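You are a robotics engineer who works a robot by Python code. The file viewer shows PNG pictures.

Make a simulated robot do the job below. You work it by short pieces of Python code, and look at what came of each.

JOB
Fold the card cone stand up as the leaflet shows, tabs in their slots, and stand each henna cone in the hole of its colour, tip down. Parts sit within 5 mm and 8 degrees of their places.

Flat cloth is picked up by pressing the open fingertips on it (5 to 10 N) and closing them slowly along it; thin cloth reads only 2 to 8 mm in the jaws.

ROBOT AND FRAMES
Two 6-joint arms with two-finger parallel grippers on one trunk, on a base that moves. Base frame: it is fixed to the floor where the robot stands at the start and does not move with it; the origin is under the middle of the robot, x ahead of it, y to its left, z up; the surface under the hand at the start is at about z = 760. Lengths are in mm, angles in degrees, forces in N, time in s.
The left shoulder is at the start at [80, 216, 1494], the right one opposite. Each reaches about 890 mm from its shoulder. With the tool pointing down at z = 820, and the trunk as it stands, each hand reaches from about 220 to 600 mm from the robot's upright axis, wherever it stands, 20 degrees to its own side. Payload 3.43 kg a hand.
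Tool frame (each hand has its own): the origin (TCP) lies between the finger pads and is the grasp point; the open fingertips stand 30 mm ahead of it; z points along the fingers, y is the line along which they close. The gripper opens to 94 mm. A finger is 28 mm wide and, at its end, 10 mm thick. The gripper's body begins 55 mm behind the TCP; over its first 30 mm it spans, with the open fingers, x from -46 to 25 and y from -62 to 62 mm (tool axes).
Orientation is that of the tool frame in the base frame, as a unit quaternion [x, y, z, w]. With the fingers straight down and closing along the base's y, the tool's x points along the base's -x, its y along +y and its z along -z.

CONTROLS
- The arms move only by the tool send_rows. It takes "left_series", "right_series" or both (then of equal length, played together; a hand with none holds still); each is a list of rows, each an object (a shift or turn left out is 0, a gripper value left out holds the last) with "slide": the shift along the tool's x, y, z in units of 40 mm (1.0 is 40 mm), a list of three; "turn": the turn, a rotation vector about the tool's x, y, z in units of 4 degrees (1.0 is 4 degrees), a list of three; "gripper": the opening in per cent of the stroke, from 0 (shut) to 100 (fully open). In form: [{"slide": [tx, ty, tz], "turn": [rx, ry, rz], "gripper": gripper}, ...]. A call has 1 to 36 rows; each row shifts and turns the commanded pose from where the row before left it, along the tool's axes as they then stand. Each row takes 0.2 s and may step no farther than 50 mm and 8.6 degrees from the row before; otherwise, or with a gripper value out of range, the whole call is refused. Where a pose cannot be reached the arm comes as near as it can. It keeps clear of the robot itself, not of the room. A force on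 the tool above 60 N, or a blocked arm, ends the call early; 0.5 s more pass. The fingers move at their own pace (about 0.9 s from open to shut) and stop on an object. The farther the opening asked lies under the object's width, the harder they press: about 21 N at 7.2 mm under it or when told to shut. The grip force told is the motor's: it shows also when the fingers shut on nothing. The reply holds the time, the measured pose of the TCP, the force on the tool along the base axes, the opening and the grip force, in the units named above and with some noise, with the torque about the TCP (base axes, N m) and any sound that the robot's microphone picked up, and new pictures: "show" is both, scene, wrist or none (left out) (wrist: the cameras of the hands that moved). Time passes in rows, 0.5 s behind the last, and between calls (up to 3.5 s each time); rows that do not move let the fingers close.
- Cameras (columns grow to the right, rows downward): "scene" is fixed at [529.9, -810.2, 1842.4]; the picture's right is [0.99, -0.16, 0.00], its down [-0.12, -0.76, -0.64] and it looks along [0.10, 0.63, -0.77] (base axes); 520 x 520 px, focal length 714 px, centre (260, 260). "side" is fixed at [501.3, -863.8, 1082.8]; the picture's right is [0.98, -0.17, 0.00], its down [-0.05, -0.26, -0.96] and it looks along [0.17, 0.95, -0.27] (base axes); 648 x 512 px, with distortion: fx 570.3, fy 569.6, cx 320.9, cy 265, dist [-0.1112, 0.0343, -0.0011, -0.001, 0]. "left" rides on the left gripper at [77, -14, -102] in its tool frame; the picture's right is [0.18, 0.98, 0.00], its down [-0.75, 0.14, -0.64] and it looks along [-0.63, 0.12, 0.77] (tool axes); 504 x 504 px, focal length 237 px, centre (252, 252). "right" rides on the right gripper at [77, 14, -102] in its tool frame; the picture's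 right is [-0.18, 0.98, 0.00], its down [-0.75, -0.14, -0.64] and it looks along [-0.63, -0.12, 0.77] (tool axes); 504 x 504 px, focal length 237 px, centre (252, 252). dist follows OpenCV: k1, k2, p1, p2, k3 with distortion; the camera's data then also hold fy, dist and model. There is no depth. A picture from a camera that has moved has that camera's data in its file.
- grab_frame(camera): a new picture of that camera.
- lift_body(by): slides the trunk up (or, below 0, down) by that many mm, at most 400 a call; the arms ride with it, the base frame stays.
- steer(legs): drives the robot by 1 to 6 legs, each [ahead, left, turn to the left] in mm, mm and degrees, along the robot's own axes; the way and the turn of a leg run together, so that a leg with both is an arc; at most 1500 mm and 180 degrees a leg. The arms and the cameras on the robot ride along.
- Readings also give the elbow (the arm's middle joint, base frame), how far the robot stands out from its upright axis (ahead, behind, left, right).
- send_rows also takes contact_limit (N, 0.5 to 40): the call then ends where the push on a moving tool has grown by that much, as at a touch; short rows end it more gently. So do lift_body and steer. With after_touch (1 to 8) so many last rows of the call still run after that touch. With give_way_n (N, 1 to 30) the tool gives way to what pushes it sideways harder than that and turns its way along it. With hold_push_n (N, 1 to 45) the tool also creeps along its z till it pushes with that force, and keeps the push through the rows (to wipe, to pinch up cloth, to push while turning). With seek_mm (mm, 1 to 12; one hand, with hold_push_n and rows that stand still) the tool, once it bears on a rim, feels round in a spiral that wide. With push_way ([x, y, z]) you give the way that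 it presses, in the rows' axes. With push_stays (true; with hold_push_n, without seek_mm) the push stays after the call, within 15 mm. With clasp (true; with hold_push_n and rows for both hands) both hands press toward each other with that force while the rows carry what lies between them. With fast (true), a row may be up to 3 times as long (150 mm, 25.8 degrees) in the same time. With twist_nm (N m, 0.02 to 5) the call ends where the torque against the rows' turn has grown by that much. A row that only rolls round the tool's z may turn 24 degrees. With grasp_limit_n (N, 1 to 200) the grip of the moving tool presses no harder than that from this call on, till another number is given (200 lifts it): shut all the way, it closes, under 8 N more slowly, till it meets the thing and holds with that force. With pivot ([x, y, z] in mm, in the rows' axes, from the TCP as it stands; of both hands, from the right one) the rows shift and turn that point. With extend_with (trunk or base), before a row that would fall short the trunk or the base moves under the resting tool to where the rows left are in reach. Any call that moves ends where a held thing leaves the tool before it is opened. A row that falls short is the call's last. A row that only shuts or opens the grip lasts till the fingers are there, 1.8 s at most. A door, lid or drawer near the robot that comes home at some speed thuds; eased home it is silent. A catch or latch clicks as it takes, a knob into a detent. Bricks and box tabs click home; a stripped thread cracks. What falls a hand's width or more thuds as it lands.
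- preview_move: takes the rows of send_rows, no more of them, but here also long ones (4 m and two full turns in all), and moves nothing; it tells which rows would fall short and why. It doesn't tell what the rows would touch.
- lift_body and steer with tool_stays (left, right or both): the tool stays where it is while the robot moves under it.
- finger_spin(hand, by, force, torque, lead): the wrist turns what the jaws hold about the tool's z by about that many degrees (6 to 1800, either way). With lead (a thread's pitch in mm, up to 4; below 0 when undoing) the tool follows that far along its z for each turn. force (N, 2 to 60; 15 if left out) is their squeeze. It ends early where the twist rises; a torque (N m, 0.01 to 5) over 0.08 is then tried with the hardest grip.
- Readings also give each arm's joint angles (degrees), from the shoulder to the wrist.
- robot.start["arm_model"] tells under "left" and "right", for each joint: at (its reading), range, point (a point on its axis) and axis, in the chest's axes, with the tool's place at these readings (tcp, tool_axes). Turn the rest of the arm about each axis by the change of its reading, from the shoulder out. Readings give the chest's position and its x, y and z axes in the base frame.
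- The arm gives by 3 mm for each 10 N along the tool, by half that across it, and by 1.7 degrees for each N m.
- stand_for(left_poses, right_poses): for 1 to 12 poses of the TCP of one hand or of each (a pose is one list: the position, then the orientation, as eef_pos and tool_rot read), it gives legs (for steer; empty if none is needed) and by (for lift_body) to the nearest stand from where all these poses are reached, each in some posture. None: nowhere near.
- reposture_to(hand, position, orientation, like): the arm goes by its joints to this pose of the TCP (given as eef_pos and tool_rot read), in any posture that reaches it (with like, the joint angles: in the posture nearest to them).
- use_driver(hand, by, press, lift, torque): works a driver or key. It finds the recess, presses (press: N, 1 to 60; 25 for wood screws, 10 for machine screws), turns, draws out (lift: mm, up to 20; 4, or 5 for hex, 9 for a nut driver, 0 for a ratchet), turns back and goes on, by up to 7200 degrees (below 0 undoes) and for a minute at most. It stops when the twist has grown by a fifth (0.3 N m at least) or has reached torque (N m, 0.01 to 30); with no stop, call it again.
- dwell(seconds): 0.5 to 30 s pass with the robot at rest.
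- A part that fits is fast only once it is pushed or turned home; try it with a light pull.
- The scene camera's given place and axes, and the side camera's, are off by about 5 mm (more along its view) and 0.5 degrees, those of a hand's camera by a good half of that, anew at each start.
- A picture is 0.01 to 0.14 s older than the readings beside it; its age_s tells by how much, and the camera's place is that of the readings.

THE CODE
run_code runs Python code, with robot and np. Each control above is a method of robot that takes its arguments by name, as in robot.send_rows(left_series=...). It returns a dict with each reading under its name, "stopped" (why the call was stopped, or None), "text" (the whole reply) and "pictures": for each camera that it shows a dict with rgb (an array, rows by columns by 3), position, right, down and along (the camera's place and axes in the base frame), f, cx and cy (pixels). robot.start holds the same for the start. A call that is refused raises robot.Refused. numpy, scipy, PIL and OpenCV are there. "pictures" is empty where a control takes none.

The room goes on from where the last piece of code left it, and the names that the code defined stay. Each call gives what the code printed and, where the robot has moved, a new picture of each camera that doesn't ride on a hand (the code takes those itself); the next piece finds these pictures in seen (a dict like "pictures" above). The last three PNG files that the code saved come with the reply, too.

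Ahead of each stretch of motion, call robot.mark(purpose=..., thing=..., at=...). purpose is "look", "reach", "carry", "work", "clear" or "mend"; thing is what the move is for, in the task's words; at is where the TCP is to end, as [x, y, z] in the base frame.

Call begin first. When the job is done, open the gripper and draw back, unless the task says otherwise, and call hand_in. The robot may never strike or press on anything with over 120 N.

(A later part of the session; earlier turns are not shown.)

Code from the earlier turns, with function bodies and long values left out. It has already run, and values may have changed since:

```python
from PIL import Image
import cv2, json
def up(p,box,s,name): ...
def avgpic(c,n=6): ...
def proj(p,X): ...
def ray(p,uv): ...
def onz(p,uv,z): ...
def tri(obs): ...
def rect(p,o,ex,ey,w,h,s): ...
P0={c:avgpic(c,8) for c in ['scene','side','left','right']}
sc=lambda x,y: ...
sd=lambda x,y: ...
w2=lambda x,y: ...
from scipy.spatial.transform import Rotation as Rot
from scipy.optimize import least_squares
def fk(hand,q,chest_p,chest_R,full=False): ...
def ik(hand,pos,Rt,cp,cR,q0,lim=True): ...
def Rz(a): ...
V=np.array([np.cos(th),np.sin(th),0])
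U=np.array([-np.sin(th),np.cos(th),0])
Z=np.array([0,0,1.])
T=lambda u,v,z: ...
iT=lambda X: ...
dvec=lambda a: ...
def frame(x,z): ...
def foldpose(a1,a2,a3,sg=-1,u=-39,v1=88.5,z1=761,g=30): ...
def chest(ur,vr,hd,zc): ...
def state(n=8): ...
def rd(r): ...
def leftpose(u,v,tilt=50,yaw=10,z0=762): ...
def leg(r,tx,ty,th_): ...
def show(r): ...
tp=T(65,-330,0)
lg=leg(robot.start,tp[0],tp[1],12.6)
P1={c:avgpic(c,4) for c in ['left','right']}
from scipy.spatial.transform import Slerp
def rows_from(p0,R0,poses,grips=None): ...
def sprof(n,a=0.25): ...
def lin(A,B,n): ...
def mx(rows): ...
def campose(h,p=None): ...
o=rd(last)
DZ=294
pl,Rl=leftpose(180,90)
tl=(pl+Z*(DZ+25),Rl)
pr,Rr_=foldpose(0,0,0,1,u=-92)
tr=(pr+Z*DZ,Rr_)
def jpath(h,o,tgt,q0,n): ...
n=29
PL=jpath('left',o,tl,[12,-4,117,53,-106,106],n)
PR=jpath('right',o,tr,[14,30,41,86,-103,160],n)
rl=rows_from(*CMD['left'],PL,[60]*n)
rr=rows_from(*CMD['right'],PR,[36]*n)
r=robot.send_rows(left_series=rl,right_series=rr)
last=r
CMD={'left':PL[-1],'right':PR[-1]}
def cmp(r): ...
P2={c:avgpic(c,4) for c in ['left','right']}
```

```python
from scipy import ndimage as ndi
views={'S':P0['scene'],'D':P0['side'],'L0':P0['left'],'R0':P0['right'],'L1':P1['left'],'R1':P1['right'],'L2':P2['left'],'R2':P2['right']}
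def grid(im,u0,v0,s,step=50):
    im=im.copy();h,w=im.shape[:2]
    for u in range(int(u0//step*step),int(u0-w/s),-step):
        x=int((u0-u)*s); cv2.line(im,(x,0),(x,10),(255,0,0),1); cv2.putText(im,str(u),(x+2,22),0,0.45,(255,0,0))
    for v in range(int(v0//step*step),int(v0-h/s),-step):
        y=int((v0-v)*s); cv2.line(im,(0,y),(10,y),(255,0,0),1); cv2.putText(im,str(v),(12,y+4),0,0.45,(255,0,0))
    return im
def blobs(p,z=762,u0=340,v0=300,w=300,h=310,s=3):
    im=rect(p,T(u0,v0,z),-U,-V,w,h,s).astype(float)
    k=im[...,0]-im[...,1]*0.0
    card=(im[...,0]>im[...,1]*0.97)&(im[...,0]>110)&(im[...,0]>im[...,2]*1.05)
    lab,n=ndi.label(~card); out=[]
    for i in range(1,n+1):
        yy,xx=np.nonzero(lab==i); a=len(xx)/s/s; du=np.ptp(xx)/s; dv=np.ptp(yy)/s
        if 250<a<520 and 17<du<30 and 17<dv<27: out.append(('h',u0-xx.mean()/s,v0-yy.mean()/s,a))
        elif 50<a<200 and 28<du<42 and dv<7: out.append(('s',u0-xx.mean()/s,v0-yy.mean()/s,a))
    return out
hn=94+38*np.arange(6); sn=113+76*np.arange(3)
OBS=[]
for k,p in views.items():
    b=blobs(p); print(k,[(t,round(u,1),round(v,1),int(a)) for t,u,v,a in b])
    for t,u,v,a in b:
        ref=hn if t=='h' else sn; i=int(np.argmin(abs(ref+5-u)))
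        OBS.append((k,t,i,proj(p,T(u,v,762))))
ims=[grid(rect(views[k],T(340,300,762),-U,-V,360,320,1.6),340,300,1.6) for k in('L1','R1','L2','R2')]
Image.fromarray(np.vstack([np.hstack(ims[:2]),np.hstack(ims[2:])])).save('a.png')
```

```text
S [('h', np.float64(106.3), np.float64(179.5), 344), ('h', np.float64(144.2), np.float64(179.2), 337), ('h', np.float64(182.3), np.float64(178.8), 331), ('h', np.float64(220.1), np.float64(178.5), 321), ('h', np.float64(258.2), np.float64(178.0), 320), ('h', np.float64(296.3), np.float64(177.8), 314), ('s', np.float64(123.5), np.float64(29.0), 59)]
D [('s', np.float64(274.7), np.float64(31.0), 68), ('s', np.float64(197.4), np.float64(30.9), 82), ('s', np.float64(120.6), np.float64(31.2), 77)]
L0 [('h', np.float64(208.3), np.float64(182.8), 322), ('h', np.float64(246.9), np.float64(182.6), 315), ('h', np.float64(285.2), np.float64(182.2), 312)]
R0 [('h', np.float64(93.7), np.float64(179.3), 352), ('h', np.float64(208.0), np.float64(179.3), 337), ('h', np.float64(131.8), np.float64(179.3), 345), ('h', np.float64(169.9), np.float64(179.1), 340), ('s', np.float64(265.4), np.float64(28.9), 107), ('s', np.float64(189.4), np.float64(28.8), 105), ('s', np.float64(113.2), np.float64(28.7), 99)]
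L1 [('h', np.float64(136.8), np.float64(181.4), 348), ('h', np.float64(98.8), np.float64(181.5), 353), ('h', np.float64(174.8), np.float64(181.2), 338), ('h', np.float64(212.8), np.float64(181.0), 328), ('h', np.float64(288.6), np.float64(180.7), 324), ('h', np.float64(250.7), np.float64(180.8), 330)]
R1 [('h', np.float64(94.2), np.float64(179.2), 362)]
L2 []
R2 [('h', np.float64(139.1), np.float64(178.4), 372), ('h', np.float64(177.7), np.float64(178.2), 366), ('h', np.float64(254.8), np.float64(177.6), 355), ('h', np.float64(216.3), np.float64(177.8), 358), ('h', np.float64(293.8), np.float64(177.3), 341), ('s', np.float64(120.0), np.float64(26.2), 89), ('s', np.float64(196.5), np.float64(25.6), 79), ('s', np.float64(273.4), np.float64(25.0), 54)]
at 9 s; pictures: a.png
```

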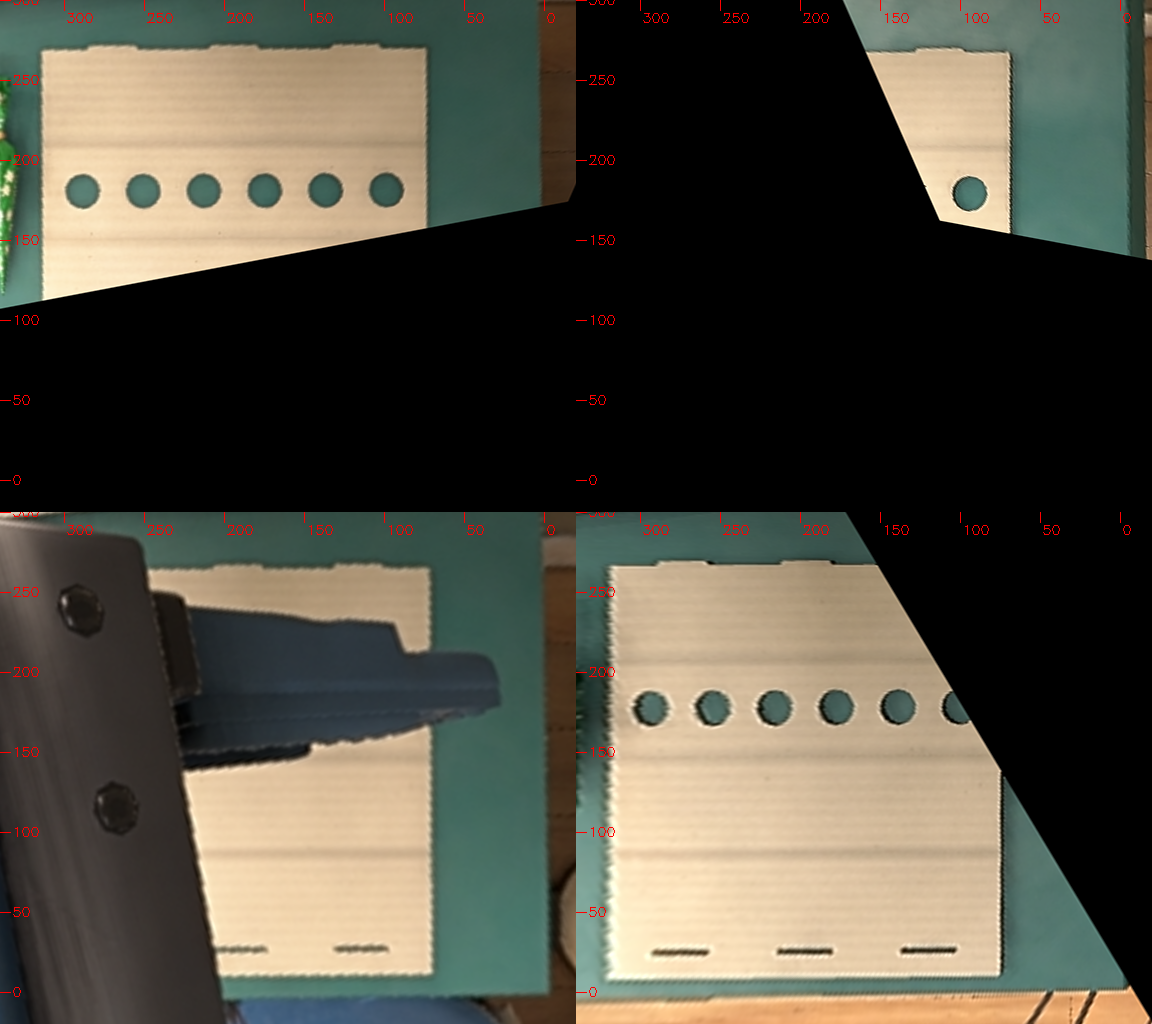

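```python
OBS.append(('L2','s',0,proj(views['L2'],T(340-361/1.6,300-(948.5-512)/1.6,762))))
OBS.append(('L2','c',0,proj(views['L2'],T(340-431/1.6,300-(975-512)/1.6,762))))
OBS.append(('L2','c',1,proj(views['L2'],T(340-430/1.6,300-(568-512)/1.6,762))))
OBS.append(('L1','c',1,proj(views['L1'],T(340-427/1.6,300-46/1.6,762))))
OBS.append(('R0','c',0,proj(views['R0'],T(400-829/2.5,320-769/2.5,762))))
OBS.append(('R0','c',1,proj(views['R0'],T(400-831/2.5,320-128/2.5,762))))
OBS.append(('S','c',0,proj(views['S'],T(400-802/2.5,320-768/2.5,762))))
OBS.append(('S','c',1,proj(views['S'],T(400-797/2.5,320-129/2.5,762))))
for i,xy in enumerate([(816,546),(749,497),(688,452),(631,410),(578,372),(530,336)]): OBS.append(('D','h',i,sd(*xy)))
def corr(p,x):
    p=dict(p); Rc=np.c_[p['right'],p['down'],p['along']]
    p['position']=p['position']+Rc@x[:3]; Rn=Rc@Rot.from_rotvec(np.radians(x[3:6])).as_matrix()
    p['right'],p['down'],p['along']=Rn.T; return p
def cardpt(c,t,i):
    a,b={'h':(38*i-95,0),'s':(76*i-76,c[4]),'c':(-c[7],c[5+min(i,1)])}[t]
    return T(c[0],c[1],c[2])+Rz(c[3])@(a*U+b*V)
CI={'S':0,'D':1,'L':2,'R':3}
def resid(x):
    c=x[24:]; out=[]
    for k,t,i,uv in OBS:
        j=CI[k[0]]; out.append((proj(corr(views[k],x[6*j:6*j+6]),cardpt(c,t,i))-uv)/0.5)
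    sg=np.r_[[4,4,6,.4,.4,.4]*2,[2,2,3,.25,.25,.25]*2]
    return np.r_[np.concatenate(out),x[:24]/sg]
sol=least_squares(resid,np.r_[np.zeros(24),192,180,762,0,-150,-166,89,120])
print(sol.x[:24].reshape(4,6)); print(sol.x[24:],np.sqrt(np.diag(np.linalg.inv(sol.jac.T@sol.jac)))[24:]); print(np.std(sol.fun[:-24])*.5)
CAL={n:sol.x[6*j:6*j+6] for j,n in enumerate(['scene','side','left','right'])}
def pic(c,n=4): return corr(avgpic(c,n),CAL[c])
```

```text
[[ 0.73  1.5  -3.56 -0.22  0.21  0.15]
 [ 0.98  1.1   2.15 -0.05 -0.04 -0.27]
 [-3.88  0.07 -1.05  0.26  0.15  0.03]
 [ 0.46  1.76 -0.03  0.1   0.18 -0.03]]
[ 190.62  179.39  763.92    0.21 -149.84 -166.23   88.91  120.23] [0.43 0.24 0.48 0.09 0.38 0.61 0.52 0.43]
0.17872411491337756
at 9 s; pictures: none, as the robot has not moved
```

```python
r=robot.lift_body(by=-292); show(r); last=r
def est(r,h):
    o=rd(r); c=campose(h); f=fk(h,o[h+'_q'],o['cp'],o['cR'])
    return (o[h][0]+c[0]+f[0])/3, Rot.from_matrix([o[h][1],c[1],f[1]]).mean().as_matrix()
CMD={h:(CMD[h][0]-292*Z,CMD[h][1]) for h in CMD}; cmp(r)
P3={c:pic(c) for c in ['left','right']}
up(P3['left'],(0,0,504,504),2,'a.png'); up(P3['right'],(0,0,504,504),2,'b.png')
```

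```text
t 13.3
left uvz [193.1  88.8 819.3] z_ax [-0.76  0.13 -0.64] F uvz [-0.5  0.5  0.3] M [-0.01 -0.01 -0.02] open 59.9 grip 0.1 q [  13.   -3.  120.   54. -109.  110.]
right uvz [-94.8 240.2 761.7] z_ax [ 1. -0.  0.] F uvz [-0.2 -0.2  0.9] M [ 0.   -0.01 -0.04] open 36.0 grip 0.0 q [  17.   33.   34.   83. -105.  157.]
chest [  62.  -327.  1201.6]
left cmd [193.8  87.6 819. ] read [-0.7  1.2  0.3] cam [-2.8 -0.2  0.4] fk [-1.   0.3 -0.3] rot [-0.1   0.01  0.26]
right cmd [-92.  238.5 763. ] read [-2.8  1.7 -1.3] cam [-1.7  1.2  0.5] fk [-1.3  0.  -1.1] rot [ 0.04 -0.25  0.04]
at 13 s; pictures: scene, side, a.png, b.png
```

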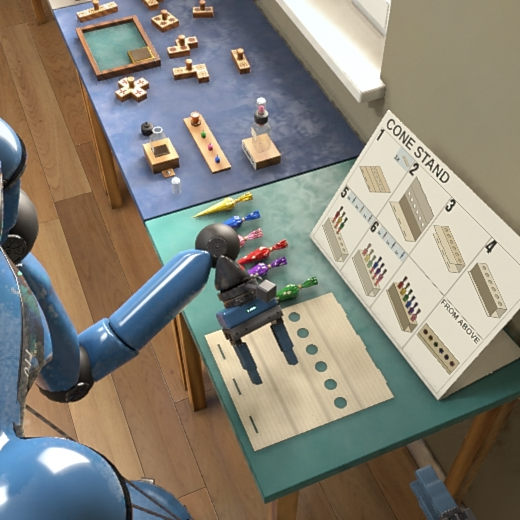

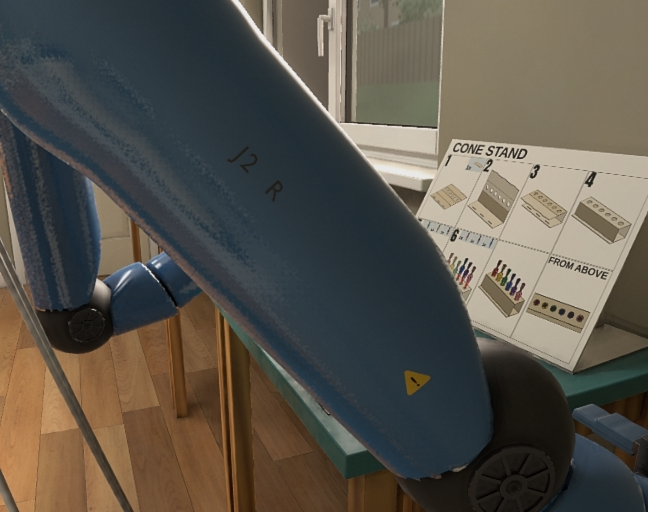

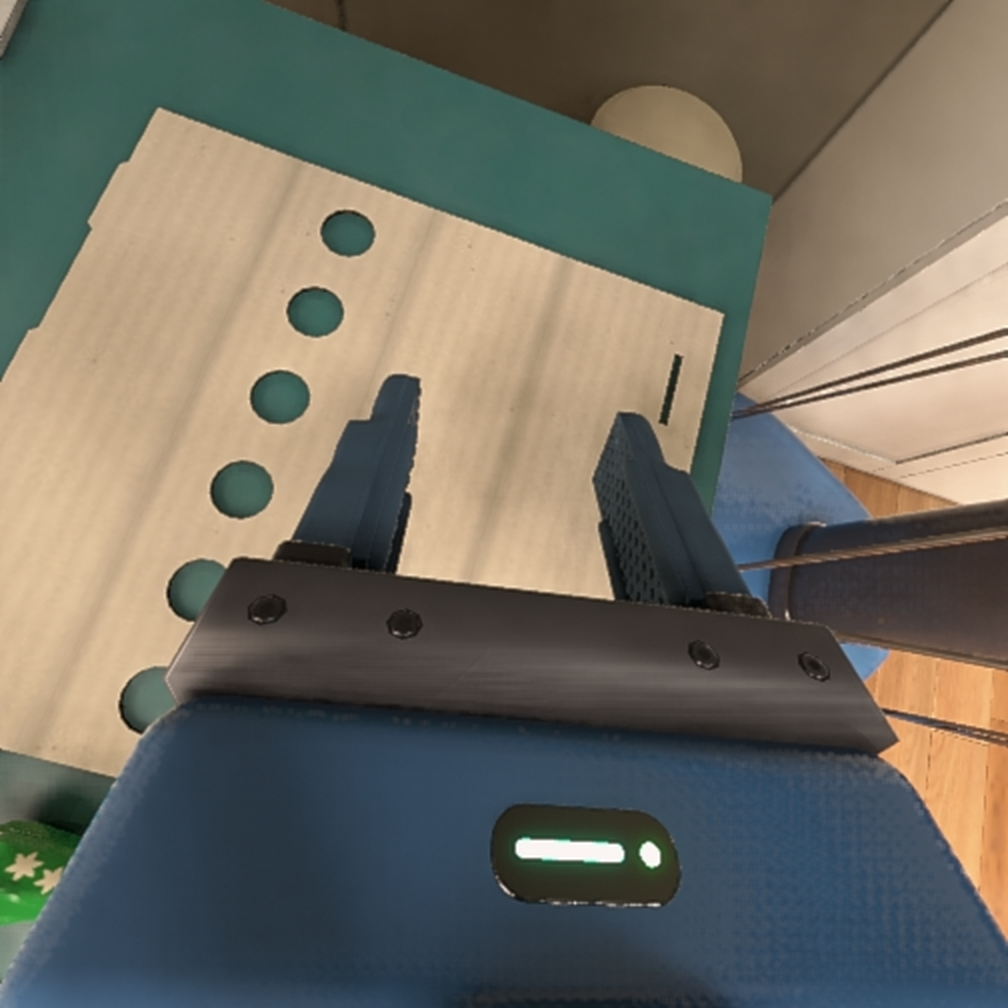

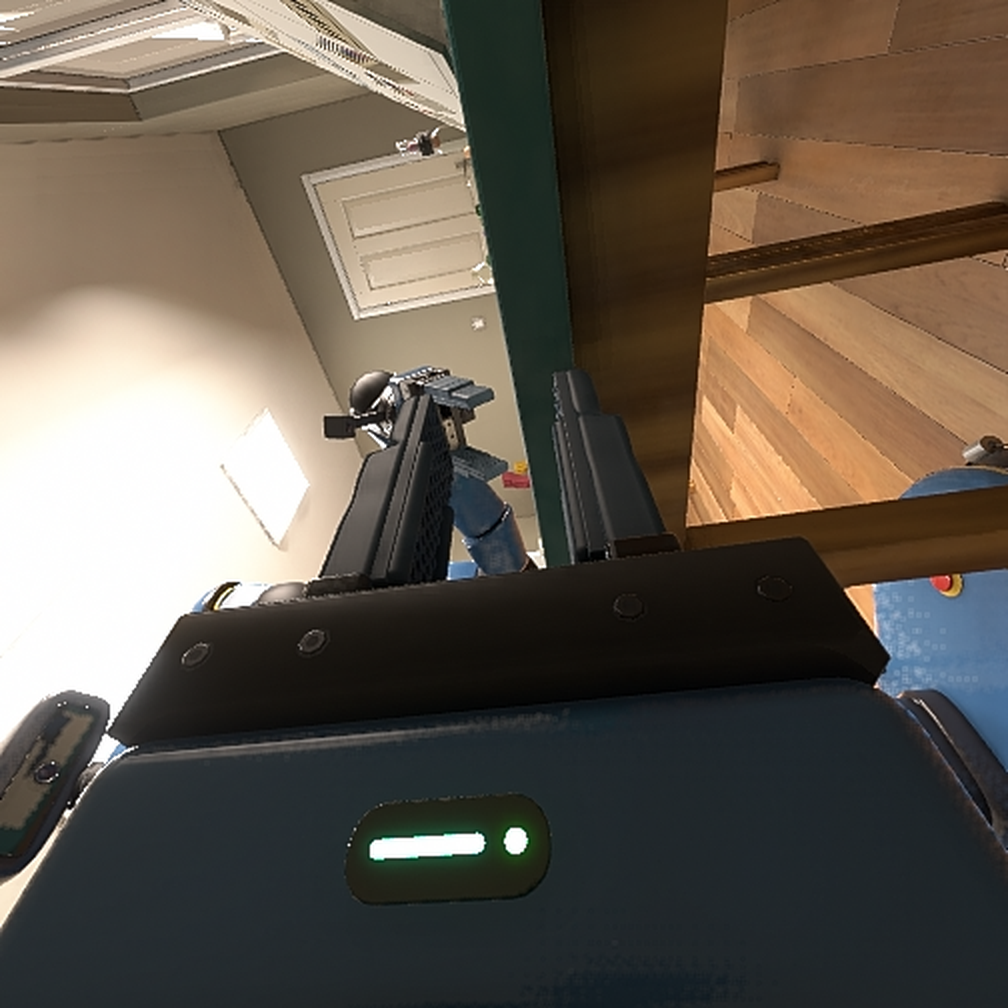

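```python
CMD['left']=(CMD['left'][0]-1.6*U+0.8*V,CMD['left'][1]); CMD['right']=(CMD['right'][0]-2.3*U+1.4*V-0.7*Z,CMD['right'][1])
p=pic('left',8)
print([(t,round(float(u),1),round(float(v),1),int(a)) for t,u,v,a in blobs(p,763.5)])
im=rect(p,T(260,290,763.5),-U,-V,280,300,4)
Image.fromarray(grid(im,260,290,4,20)).save('a.png')
g=im.astype(float).mean(2)
prof=g[:,int((260-84)*4):int((260-74)*4)].mean(1)
for v0 in(89,149,209):
    i0=int((290-v0)*4); seg=prof[i0-32:i0+33]; bg=np.linspace(seg[:6].mean(),seg[-6:].mean(),len(seg)); d=np.clip(bg-seg,0,None)
    print('crease',290-(i0-32+(d*np.arange(len(d))).sum()/d.sum())/4)
rr_=im[...,0].astype(float)
def edge(a):
    d=np.abs(np.diff(a)); d=np.clip(d-0.3*d.max(),0,None); return (d*(np.arange(len(d))+.5)).sum()/d.sum()
for ua,ub in((76,90),(105,122),(135,165)):
    pr_=rr_[:,int((260-ub)*4):int((260-ua)*4)].mean(1)
    print(ua,ub,'far',290-(edge(pr_[40:130])+40)/4,'near',290-(edge(pr_[1080:1140])+1080)/4)
pr_=rr_[:,int((260-122)*4):int((260-105)*4)].mean(1); print(np.c_[290-np.arange(1025,1065,2)/4,pr_[1025:1065:2]].T)
for v in (30,120,240):
    pr_=rr_[int((290-v-8)*4):int((290-v+8)*4)].mean(0); print(v,'right edge',260-(edge(pr_[720:800])+720)/4)
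```

```text
[('h', 96.6, 178.3, 349), ('h', 134.4, 178.0, 348), ('h', 172.1, 177.6, 348), ('h', 209.7, 177.4, 348), ('s', 115.1, 29.3, 114)]
crease 88.58690786616677
crease 148.4840891567749
crease 208.19427867744378
76 90 far 266.21317833746457 near 13.310247747747724
105 122 far 268.3447828139754 near 13.219607423401953
135 165 far 265.4350839026996 near 13.158661740558273
[[ 33.75  33.25  32.75  32.25  31.75  31.25  30.75  30.25  29.75  29.25  28.75  28.25  27.75  27.25  26.75  26.25  25.75  25.25  24.75  24.25]
 [190.29 191.65 195.24 200.41 188.66 142.19  83.66  44.82  30.96  29.38  32.19  48.81  90.53 148.81 189.54 196.19 189.97 186.72 185.65 186.28]]
30 right edge 70.55830348296624
120 right edge 71.10286221566543
240 right edge 71.75296580258049
at 13 s; pictures: a.png
```

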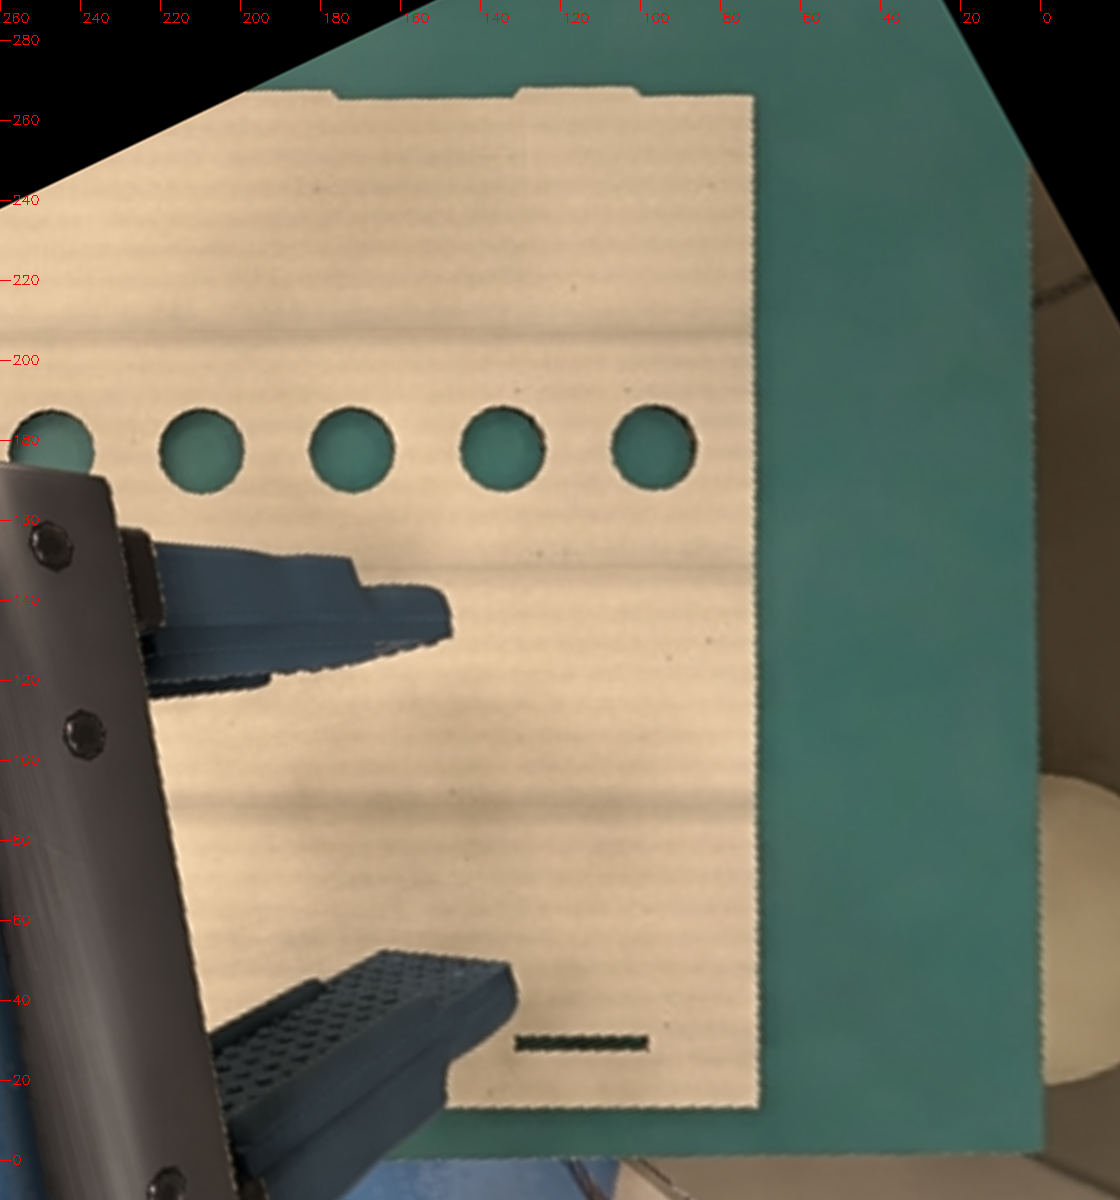

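```python
def go(left=None,right=None,gl=None,gr=None,quiet=False,**kw):
    global last
    a={}
    for h,ps,g in(('left',left,gl),('right',right,gr)):
        if ps is not None:
            if g is not None and np.isscalar(g): g=[g]*len(ps)
            a[h+'_series']=rows_from(*CMD[h],ps,g)
    r=robot.send_rows(**a,**kw); last=r
    for h,ps in(('left',left),('right',right)):
        if ps is not None:
            if r['stopped']: CMD[h]=(est(r,h)[0],est(r,h)[1])
            else: CMD[h]=ps[-1]
    if not quiet: show(r)
    return r
def shift(A,d): return (A[0]+np.asarray(d,float),A[1])
def tipc(P): return iT(P[0]-14*P[1][:,0]+30*P[1][:,2])
robot.mark(purpose='reach',thing='card',at=[float(x) for x in CMD['left'][0]-27*Z])
A=CMD['left']
ps=[shift(A,-Z*d) for d in (5,10,15,19,22,24,25.5,27,28.5,30,31.5,33)]
r=go(left=ps,contact_limit=3); print(r['text'][:300]); print(tipc(est(r,'left')))
```

```text
stopped stopped in row 9 (left hand): the force on the tool changed by as much as was asked; the commanded pose now lies on the row's line, as far along as the tool got
t 15.7
left uvz [191.6  89.9 791.9] z_ax [-0.76  0.13 -0.64] F uvz [ 0.6 -0.2  0.7] M [ 0.02  0.01 -0.04] open 59.9 grip 0.1 q [  13.   -4.  117.   53. -106.  106.]
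right uvz [-94.8 240.2 761.3] z_ax [ 1. -0.  0.] F uvz [ 0.8 -0.4  0.8] M [ 0.02 -0.01  0.01] open 36.0 grip 0.1 q [  17.   33.   34.   83. -105.  156.]
  left joints allow a turn about the tool's z of : [270.0, -60.0]
  stopped in row 9 (left hand) : the force on the tool changed by as much as was asked; the commanded pose now lies on the row's line, as far along as the tool got
chest [  62.  -326.9 1201.5]
t: 15.7
left_eef_pos: [651.9, -192.4, 791.9]
left_tool_rot: [0.753, -0.504, 0.352, 0.234]
left_wrist_force: [-0.3, 0.5, 0.7]
left_wrist_torque: [0.01, 0.02, -0.04]
left_opening: 59.9
left_grip_force: 0.1
left_joint angles: [12.7, -4.5, 0.0, 116.9, 52.8, -106.3, 105.7]
left_elbow: [311.8, -176.8, 835
[177.95  90.87 762.2 ]
at 16 s; pictures: scene, side
```

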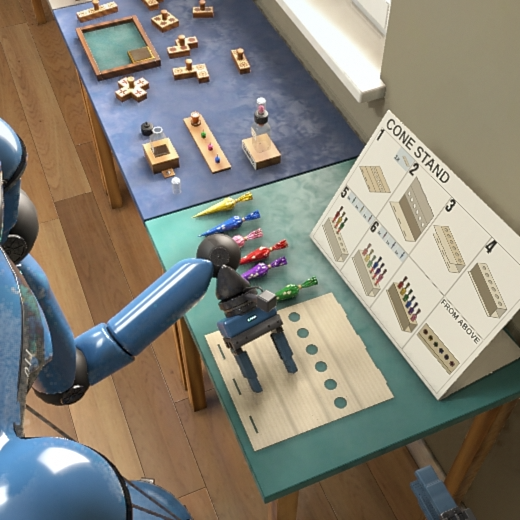

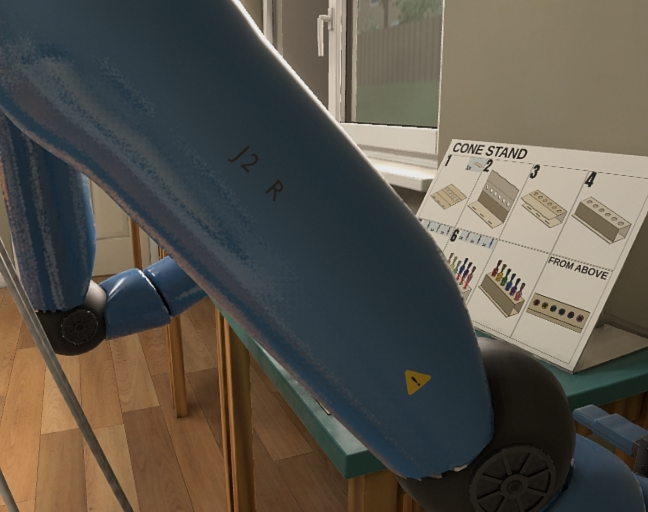

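```python
A=(CMD['left'][0],ps[0][1]); CMD['left']=A
robot.mark(purpose='work',thing='card',at=[float(x) for x in A[0]-105*U])
pw=[float(x) for x in A[1].T@(-Z)]
ps=[A,A]+lin(A,shift(A,-105*U),11)
r=go(left=ps,hold_push_n=6,push_way=pw); print(tipc(est(r,'left')))
p=pic('left'); im=rect(p,T(230,290,762),-U,-V,290,300,3.5); Image.fromarray(grid(im,230,290,3.5,20)).save('a.png')
print([(t,round(float(u),1),round(float(v),1),int(a)) for t,u,v,a in blobs(p,762,u0=240)])
p=pic('right'); up(p,(0,0,504,504),2,'b.png')
```

```text
t 18.8
left uvz [ 87.6  88.1 793.4] z_ax [-0.76  0.13 -0.64] F uvz [ 0.2 -0.3  5.8] M [-0.02 -0.07  0.01] open 59.9 grip 0.0 q [ -6.  -6. 118.  48. -92. 117.]
right uvz [-94.8 240.  761.4] z_ax [ 1. -0.  0.] F uvz [ 0.7 -0.3 -0.3] M [0.02 0.01 0.  ] open 36.0 grip 0.1 q [  17.   33.   34.   83. -105.  156.]
  left joints allow a turn about the tool's z of : [290.0, -50.0]
chest [  62.  -327.4 1201.6]
[ 73.6   90.78 762.59]
[('h', 194.3, 183.0, 347), ('h', 156.9, 181.7, 352), ('h', 119.4, 180.4, 355), ('h', 81.9, 179.3, 358)]
at 19 s; pictures: scene, side, a.png, b.png
```

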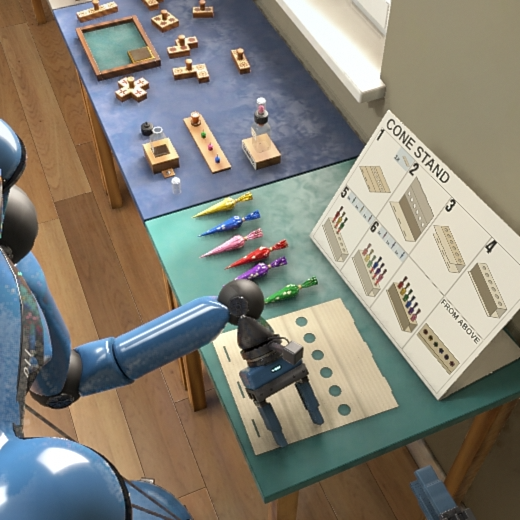

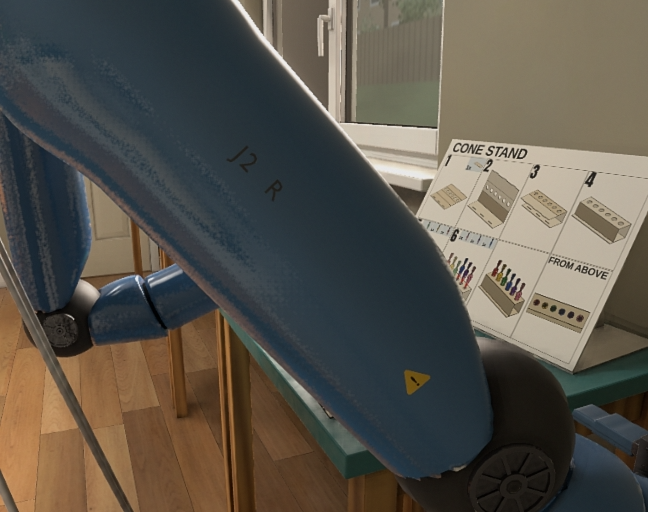

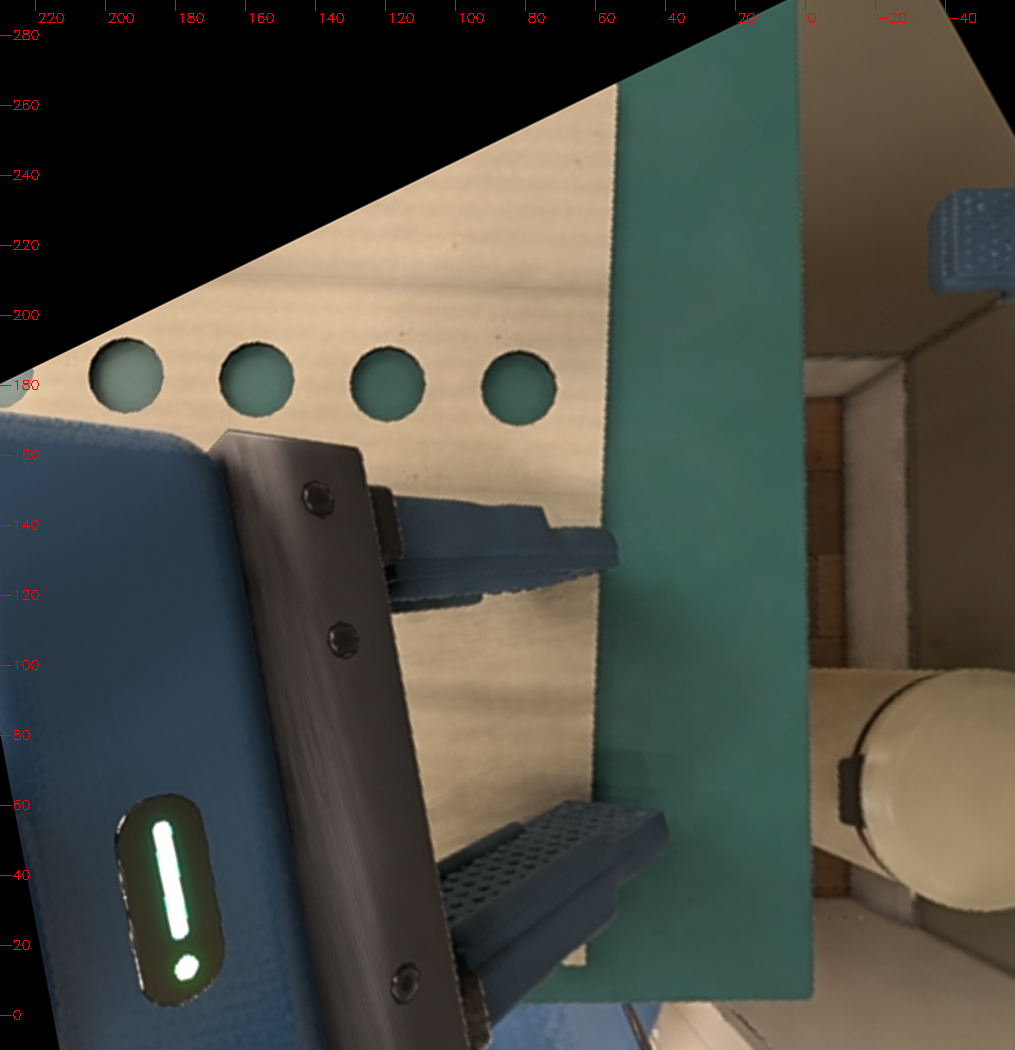

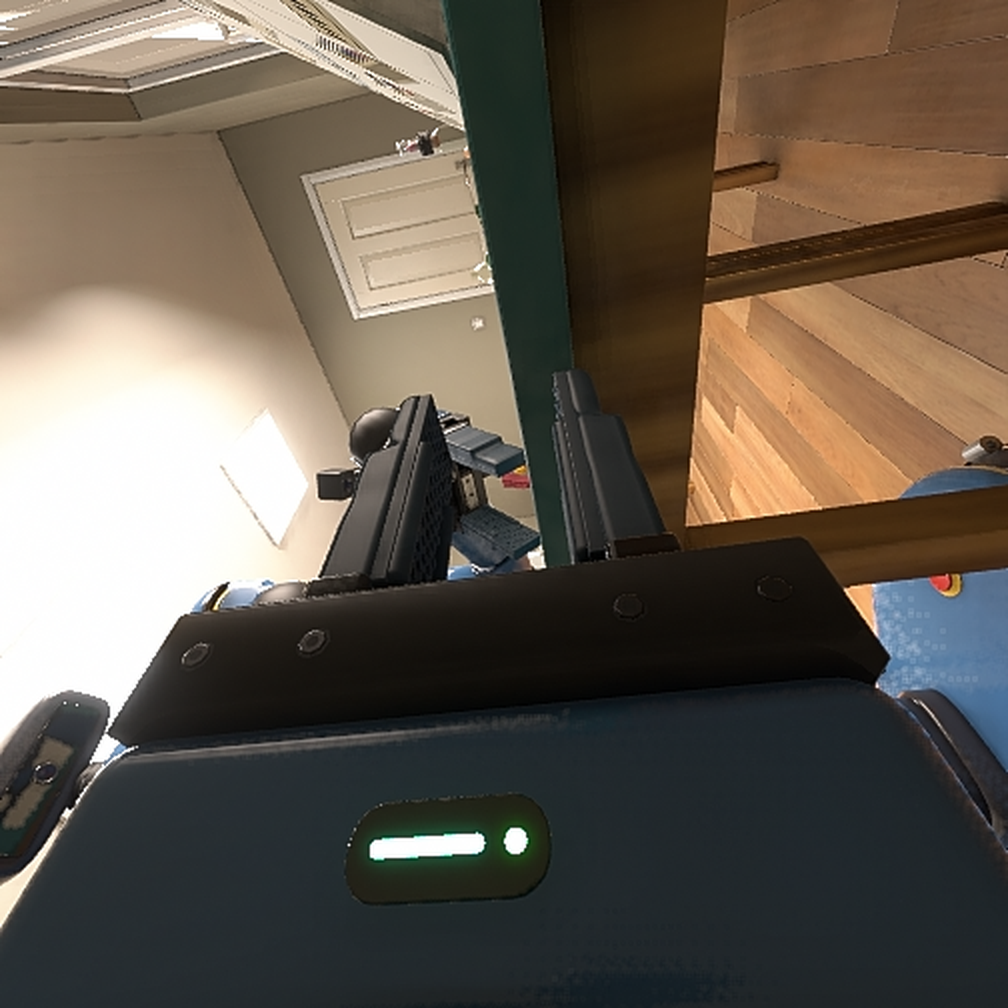

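```python
def uncorr(p,x):
    p=dict(p); Rn=np.c_[p['right'],p['down'],p['along']]; Rc=Rn@Rot.from_rotvec(np.radians(x[3:6])).as_matrix().T
    p['position']=p['position']-Rc@x[:3]; p['right'],p['down'],p['along']=Rc.T; return p
VW={k:(v,0) for k,v in views.items()}
OB=list(OBS)
def addview(name,praw,ci,uref,z=762,**kw):
    cam={'S':'scene','D':'side','L':'left','R':'right'}[name[0]]; p=corr(praw,CAL[cam]); VW[name]=(praw,ci)
    b=blobs(p,z,**kw); print(name,[(t,round(float(u),1),round(float(v),1),int(a)) for t,u,v,a in b])
    for t,u,v,a in b:
        if t=='h' and a<300: continue
        ref=uref+(38*np.arange(6) if t=='h' else 19+76*np.arange(3)); OB.append((name,t,int(np.argmin(abs(ref-u))),proj(p,T(u,v,z))))
addview('L3',uncorr(P3['left'],CAL['left']),0,96)
addview('L4',avgpic('left',6),1,82); addview('S4',avgpic('scene',8),1,82)
def BA(nc,inits):
    hv=[k for k in VW if k[0] in'LR']
    def unpack(x): return x[:24],x[24:29],x[29:29+3*nc].reshape(nc,3),x[29+3*nc:].reshape(-1,6)
    def res(x):
        cal,g,cp_,nz=unpack(x); out=[]
        cams={k:corr(VW[k][0],cal[6*CI[k[0]]:6*CI[k[0]]+6]+(nz[hv.index(k)] if k in hv else 0)) for k in VW}
        for k,t,i,uv in OB:
            c=cp_[VW[k][1]]; out.append((proj(cams[k],cardpt([c[0],c[1],g[0],c[2],*g[1:]],t,i))-uv)/0.3)
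        sg=np.r_[[4,4,6,.4,.4,.4]*2,[2,2,3,.25,.25,.25]*2]
        return np.r_[np.concatenate(out),cal/sg,(nz/[.8,.8,.8,.1,.1,.1]).ravel(),(g[0]-762.2)/0.6]
    s=least_squares(res,np.r_[np.concatenate([CAL[n] for n in['scene','side','left','right']]),762.2,-150,-166,89,120,np.ravel(inits),np.zeros(6*len(hv))])
    cal,g,cp_,nz=unpack(s.x); print(cal.reshape(4,6)); print(g); print(cp_); print('rms',np.std(s.fun[:2*len(OB)])*.3)
    for j,n in enumerate(['scene','side','left','right']): CAL[n]=cal[6*j:6*j+6]
    return g,cp_
g,cps=BA(2,[[190,179,0],[176,182,2]])
```

```text
L3 [('h', 95.5, 178.9, 358), ('h', 171.7, 178.3, 356), ('h', 133.6, 178.6, 355), ('h', 209.6, 178.0, 356), ('s', 114.2, 28.7, 119)]
L4 [('h', 194.2, 183.0, 349), ('h', 156.9, 181.7, 353), ('h', 119.4, 180.4, 356), ('h', 81.9, 179.3, 359)]
S4 [('h', 272.0, 187.4, 330), ('h', 234.3, 186.0, 318), ('h', 196.4, 184.8, 317), ('h', 158.5, 183.2, 331), ('h', 120.5, 181.9, 334), ('h', 82.7, 180.6, 343), ('s', 182.7, 34.0, 54), ('s', 106.3, 31.2, 118)]
[[ 0.79  1.42 -5.69 -0.23  0.2   0.26]
 [-0.81  1.84  1.54 -0.07  0.05 -0.3 ]
 [-3.13 -0.98 -2.69 -0.    0.09  0.13]
 [ 0.57  1.38  0.14  0.12  0.19 -0.05]]
[ 762.64 -150.2  -166.57   89.19  120.62]
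[[190.75 179.09   0.14]
 [176.38 183.08  -2.12]]
rms 0.08967537115854261
at 19 s; pictures: none, as the robot has not moved
```

```python
def gpose(uc,vc,yaw,z,lam=22,off=19):
    Uy=Rz(yaw)@U; Vy=Rz(yaw)@V; l=np.radians(lam)
    zt=np.sin(l)*Vy-np.cos(l)*Z; xt=-np.cos(l)*Vy-np.sin(l)*Z
    c=T(uc,vc,z)+off*Uy-2*Vy
    return c-30*zt-14*xt,frame(xt,zt)
def hull(P,op,h='left'):
    s=-1 if h=='left' else 1
    pts=[(x,y*(op/2+d),zz) for x in(-14,14) for y in(-1,1) for d,zz in((0,30),(10,30),(20,8))]
    pts+=[(x,y,zz) for x in(-46,25) for y in(-62,62) for zz in(-55,-85)]
    pts+=[(77+x,14*s+y,-102+zz) for x in(-22,22) for y in(-25,25) for zz in(-25,18)]
    return np.array([iT(P[0]+P[1]@np.array(q,float)) for q in pts])
def arc(A,B,n,hgt,a=0.25):
    sl=Slerp([0,1],Rot.from_matrix([A[1],B[1]])); out=[]
    for i,s in enumerate(sprof(n,a)):
        t=(i+1)/n; out.append((A[0]+(B[0]-A[0])*s+Z*hgt*np.sin(np.pi*t)**0.8*(t<1),sl(min(s,1)).as_matrix()))
    return out
def qcheck(h,ps,r=None):
    o=rd(r or last); q=o[h+'_q']; qs=[]
    for P in ps:
        q,e=ik(h,*P,o['cp'],o['cR'],q,lim=False); qs.append(np.r_[q,e])
    qs=np.array(qs); print(h,'qmin',qs.min(0).round(),'qmax',qs.max(0).round()); return qs
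CMD['left']=(est(last,'left')[0]-Z*1.0,CMD['left'][1])
G0=gpose(176.4,183.1,-2.12,762.3+9)
ps=arc(CMD['left'],G0,20,18,0.2)
print(mx(rows_from(*CMD['left'],ps))); qcheck('left',ps); print(np.round([hull(P,64)[:,2].min() for P in ps],1))
```

```text
(np.float64(9.38264674706227), np.float64(7.429735231711346))
left qmin [ -13.   -5.  116.   -4. -117.    9.    0.] qmax [ -6.  11. 118.  47. -93. 117.   0.]
[765.2 767.2 768.1 768.4 768.5 768.7 769.3 770.  771.  772.2 773.7 775.4 776.6 776.4 776.5 776.9 777.1 776.6 774.9 771.3]
at 19 s; pictures: none, as the robot has not moved
```

```python
G0=gpose(176.4,183.1,-2.12,762.3+9,lam=32)
ps=arc(CMD['left'],G0,20,22,0.2)
print(mx(rows_from(*CMD['left'],ps))); qs=qcheck('left',ps); print(qs[:,4].round()); print(np.round([hull(P,64)[:,2].min() for P in ps],1)); print(hull(G0,64)[-8:].round())
```

```text
(np.float64(9.294298136149296), np.float64(7.710454442907789))
left qmin [ -14.   -5.  118.   -6. -113.   10.    0.] qmax [ -7.   7. 123.  47. -91. 117.   0.]
[ -93.  -95.  -98. -101. -105. -108. -110. -111. -113. -113. -113. -112. -110. -108. -105. -101.  -98.  -95.  -92.  -91.]
[766.1 768.5 769.7 770.1 770.4 770.8 771.6 772.6 773.9 775.4 777.3 777.9 777.6 777.5 777.7 778.2 778.5 777.8 775.8 771.3]
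[[161.  62. 883.]
 [160.  85. 846.]
 [211.  64. 883.]
 [210.  87. 846.]
 [162.  25. 859.]
 [161.  48. 823.]
 [212.  27. 859.]
 [211.  50. 823.]]
at 19 s; pictures: none, as the robot has not moved
```

```python
ps=[shift(P,Z*3*min(1,(19-i)/3)) for i,P in enumerate(ps)]
robot.mark(purpose='mend',thing='card',at=[float(x) for x in G0[0]-11*Z])
r=go(left=ps,gl=64); cmp(r)
p=pic('left'); up(p,(0,0,504,504),2,'a.png')
print([(t,round(float(u),1),round(float(v),1),int(a)) for t,u,v,a in blobs(p,762.5)])
im=rect(p,T(300,240,762.5),-U,-V,220,140,5); Image.fromarray(grid(im,300,240,5,20)).save('b.png')
```

```text
t 23.0
left uvz [195.  178.3 804.5] z_ax [-0.02  0.53 -0.85] F uvz [-0.4  0.3 -0.4] M [ 0.   -0.01  0.02] open 63.9 grip 0.0 q [-14.   0. 122.  -6. -91.  10.]
right uvz [-94.8 240.3 761.2] z_ax [ 1. -0.  0.] F uvz [ 0.   0.3 -0.2] M [ 0.03 -0.    0.02] open 36.0 grip 0.0 q [  17.   33.   34.   83. -105.  156.]
  left joints allow a turn about the tool's z of : [180.0, -160.0]
chest [  62.  -326.8 1201.5]
left cmd [195.6 177.8 804.2] read [-0.6  0.5  0.3] cam [-0.1  0.4 -0.4] fk [0.9 0.4 0.3] rot [-0.01  0.06 -0.13]
right cmd [-94.3 239.9 762.3] read [-0.5  0.4 -1.1] cam [0.6 0.  0.7] fk [ 0.8 -0.8 -0.2] rot [ 0.01 -0.24  0.05]
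[('h', 272.4, 187.3, 297), ('h', 234.2, 185.9, 340), ('h', 196.2, 184.3, 364), ('h', 158.0, 183.0, 374), ('h', 120.0, 181.6, 375), ('h', 81.6, 180.3, 366)]
at 23 s; pictures: scene, side, a.png, b.png
```

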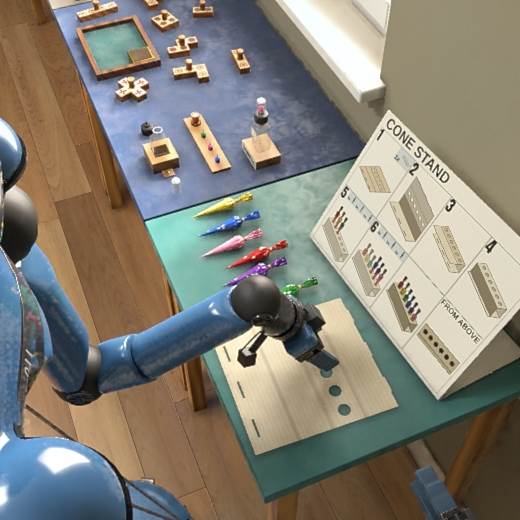

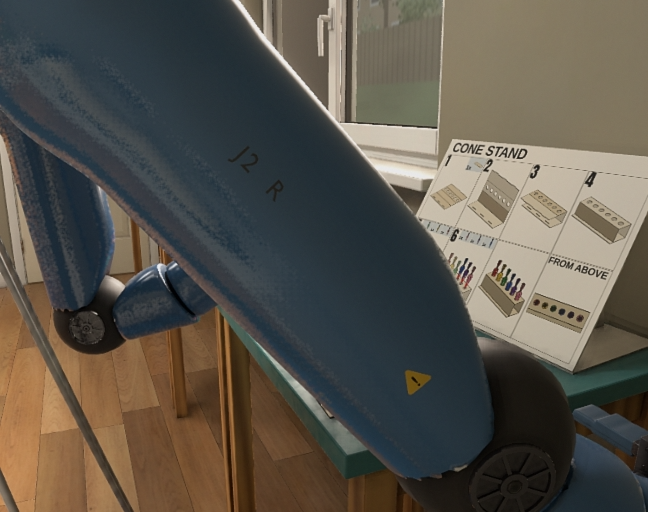

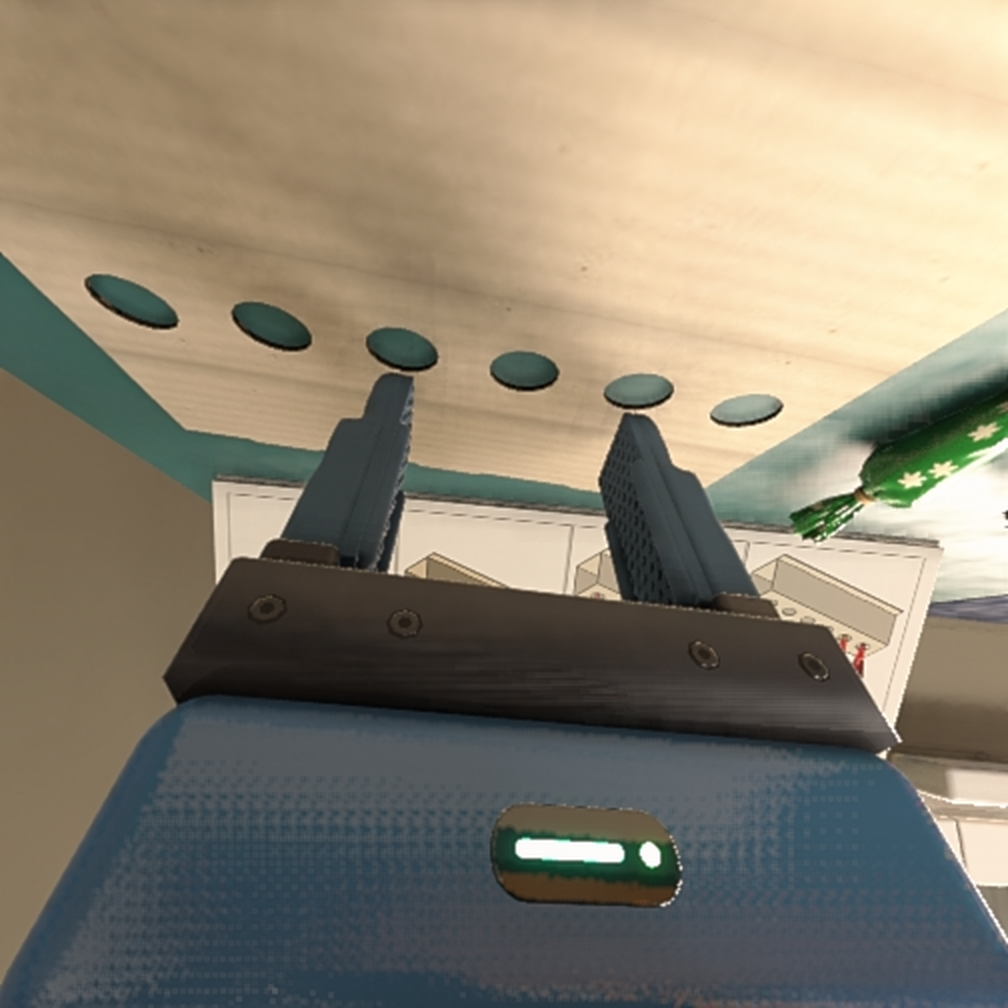

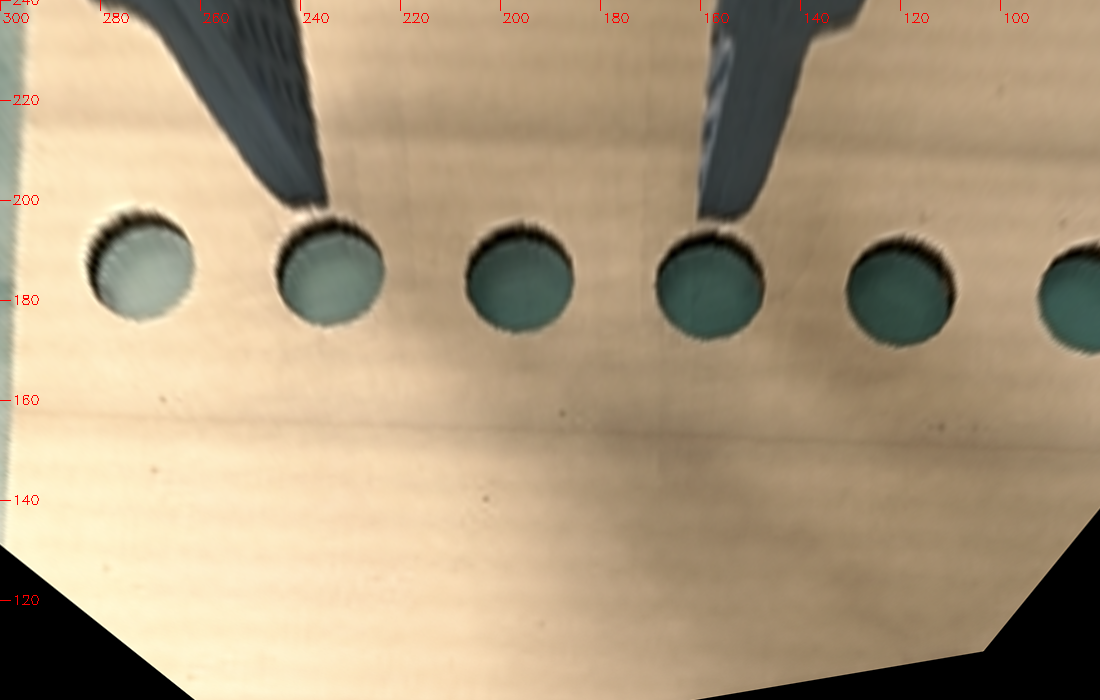

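```python
def tipp(P): return iT(P[0]+14*P[1][:,0]+30*P[1][:,2])
A=CMD['left']
ps=[shift(A,-Z*d+0.5*U+0.5*V) for d in (4,7,9,10,11,12,13,14)]
r=go(left=ps,contact_limit=2.5); print(tipp(est(r,'left')))
A=CMD['left']=(est(r,'left')[0],A[1])
r=go(left=[A,A],gl=44,grasp_limit_n=5); print(tipp(est(r,'left')))
p=pic('left'); up(p,(130,130,400,260),4,'a.png')
```

```text
stopped stopped in row 6 (left hand): the force on the tool changed by as much as was asked; the commanded pose now lies on the row's line, as far along as the tool got
t 24.7
left uvz [195.4 177.9 793.4] z_ax [-0.02  0.53 -0.85] F uvz [0.1 0.4 1. ] M [0.02 0.   0.01] open 63.9 grip 0.1 q [-14.  -1. 121.  -6. -89.  10.]
right uvz [-94.8 240.2 761.2] z_ax [ 1. -0.  0.] F uvz [-0.3  0.1 -0.3] M [ 0.01  0.01 -0.03] open 36.0 grip 0.0 q [  17.   33.   34.   83. -105.  156.]
  left joints allow a turn about the tool's z of : [180.0, -160.0]
  stopped in row 6 (left hand) : the force on the tool changed by as much as was asked; the commanded pose now lies on the row's line, as far along as the tool got
chest [  61.9 -327.1 1201.5]
[195.44 181.65 760.35]
t 26.1
left uvz [195.3 178.  793.6] z_ax [-0.02  0.53 -0.85] F uvz [-0.1  0.3  1.5] M [-0.01  0.02 -0.06] open 54.7 grip 4.2 q [-14.  -1. 121.  -6. -89.  10.]
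right uvz [-94.9 240.2 761.2] z_ax [ 1. -0.  0.] F uvz [-0.6  0.4  0.8] M [-0.02 -0.01  0.02] open 36.0 grip 0.0 q [  17.   33.   34.   83. -105.  156.]
  left_mean force : [0.15, -0.17, 1.31]
  right_mean force : [-0.04, -0.16, -0.04]
  left joints allow a turn about the tool's z of : [180.0, -160.0]
chest [  61.9 -327.  1201.6]
[195.34 181.8  760.52]
at 26 s; pictures: scene, side, a.png
```

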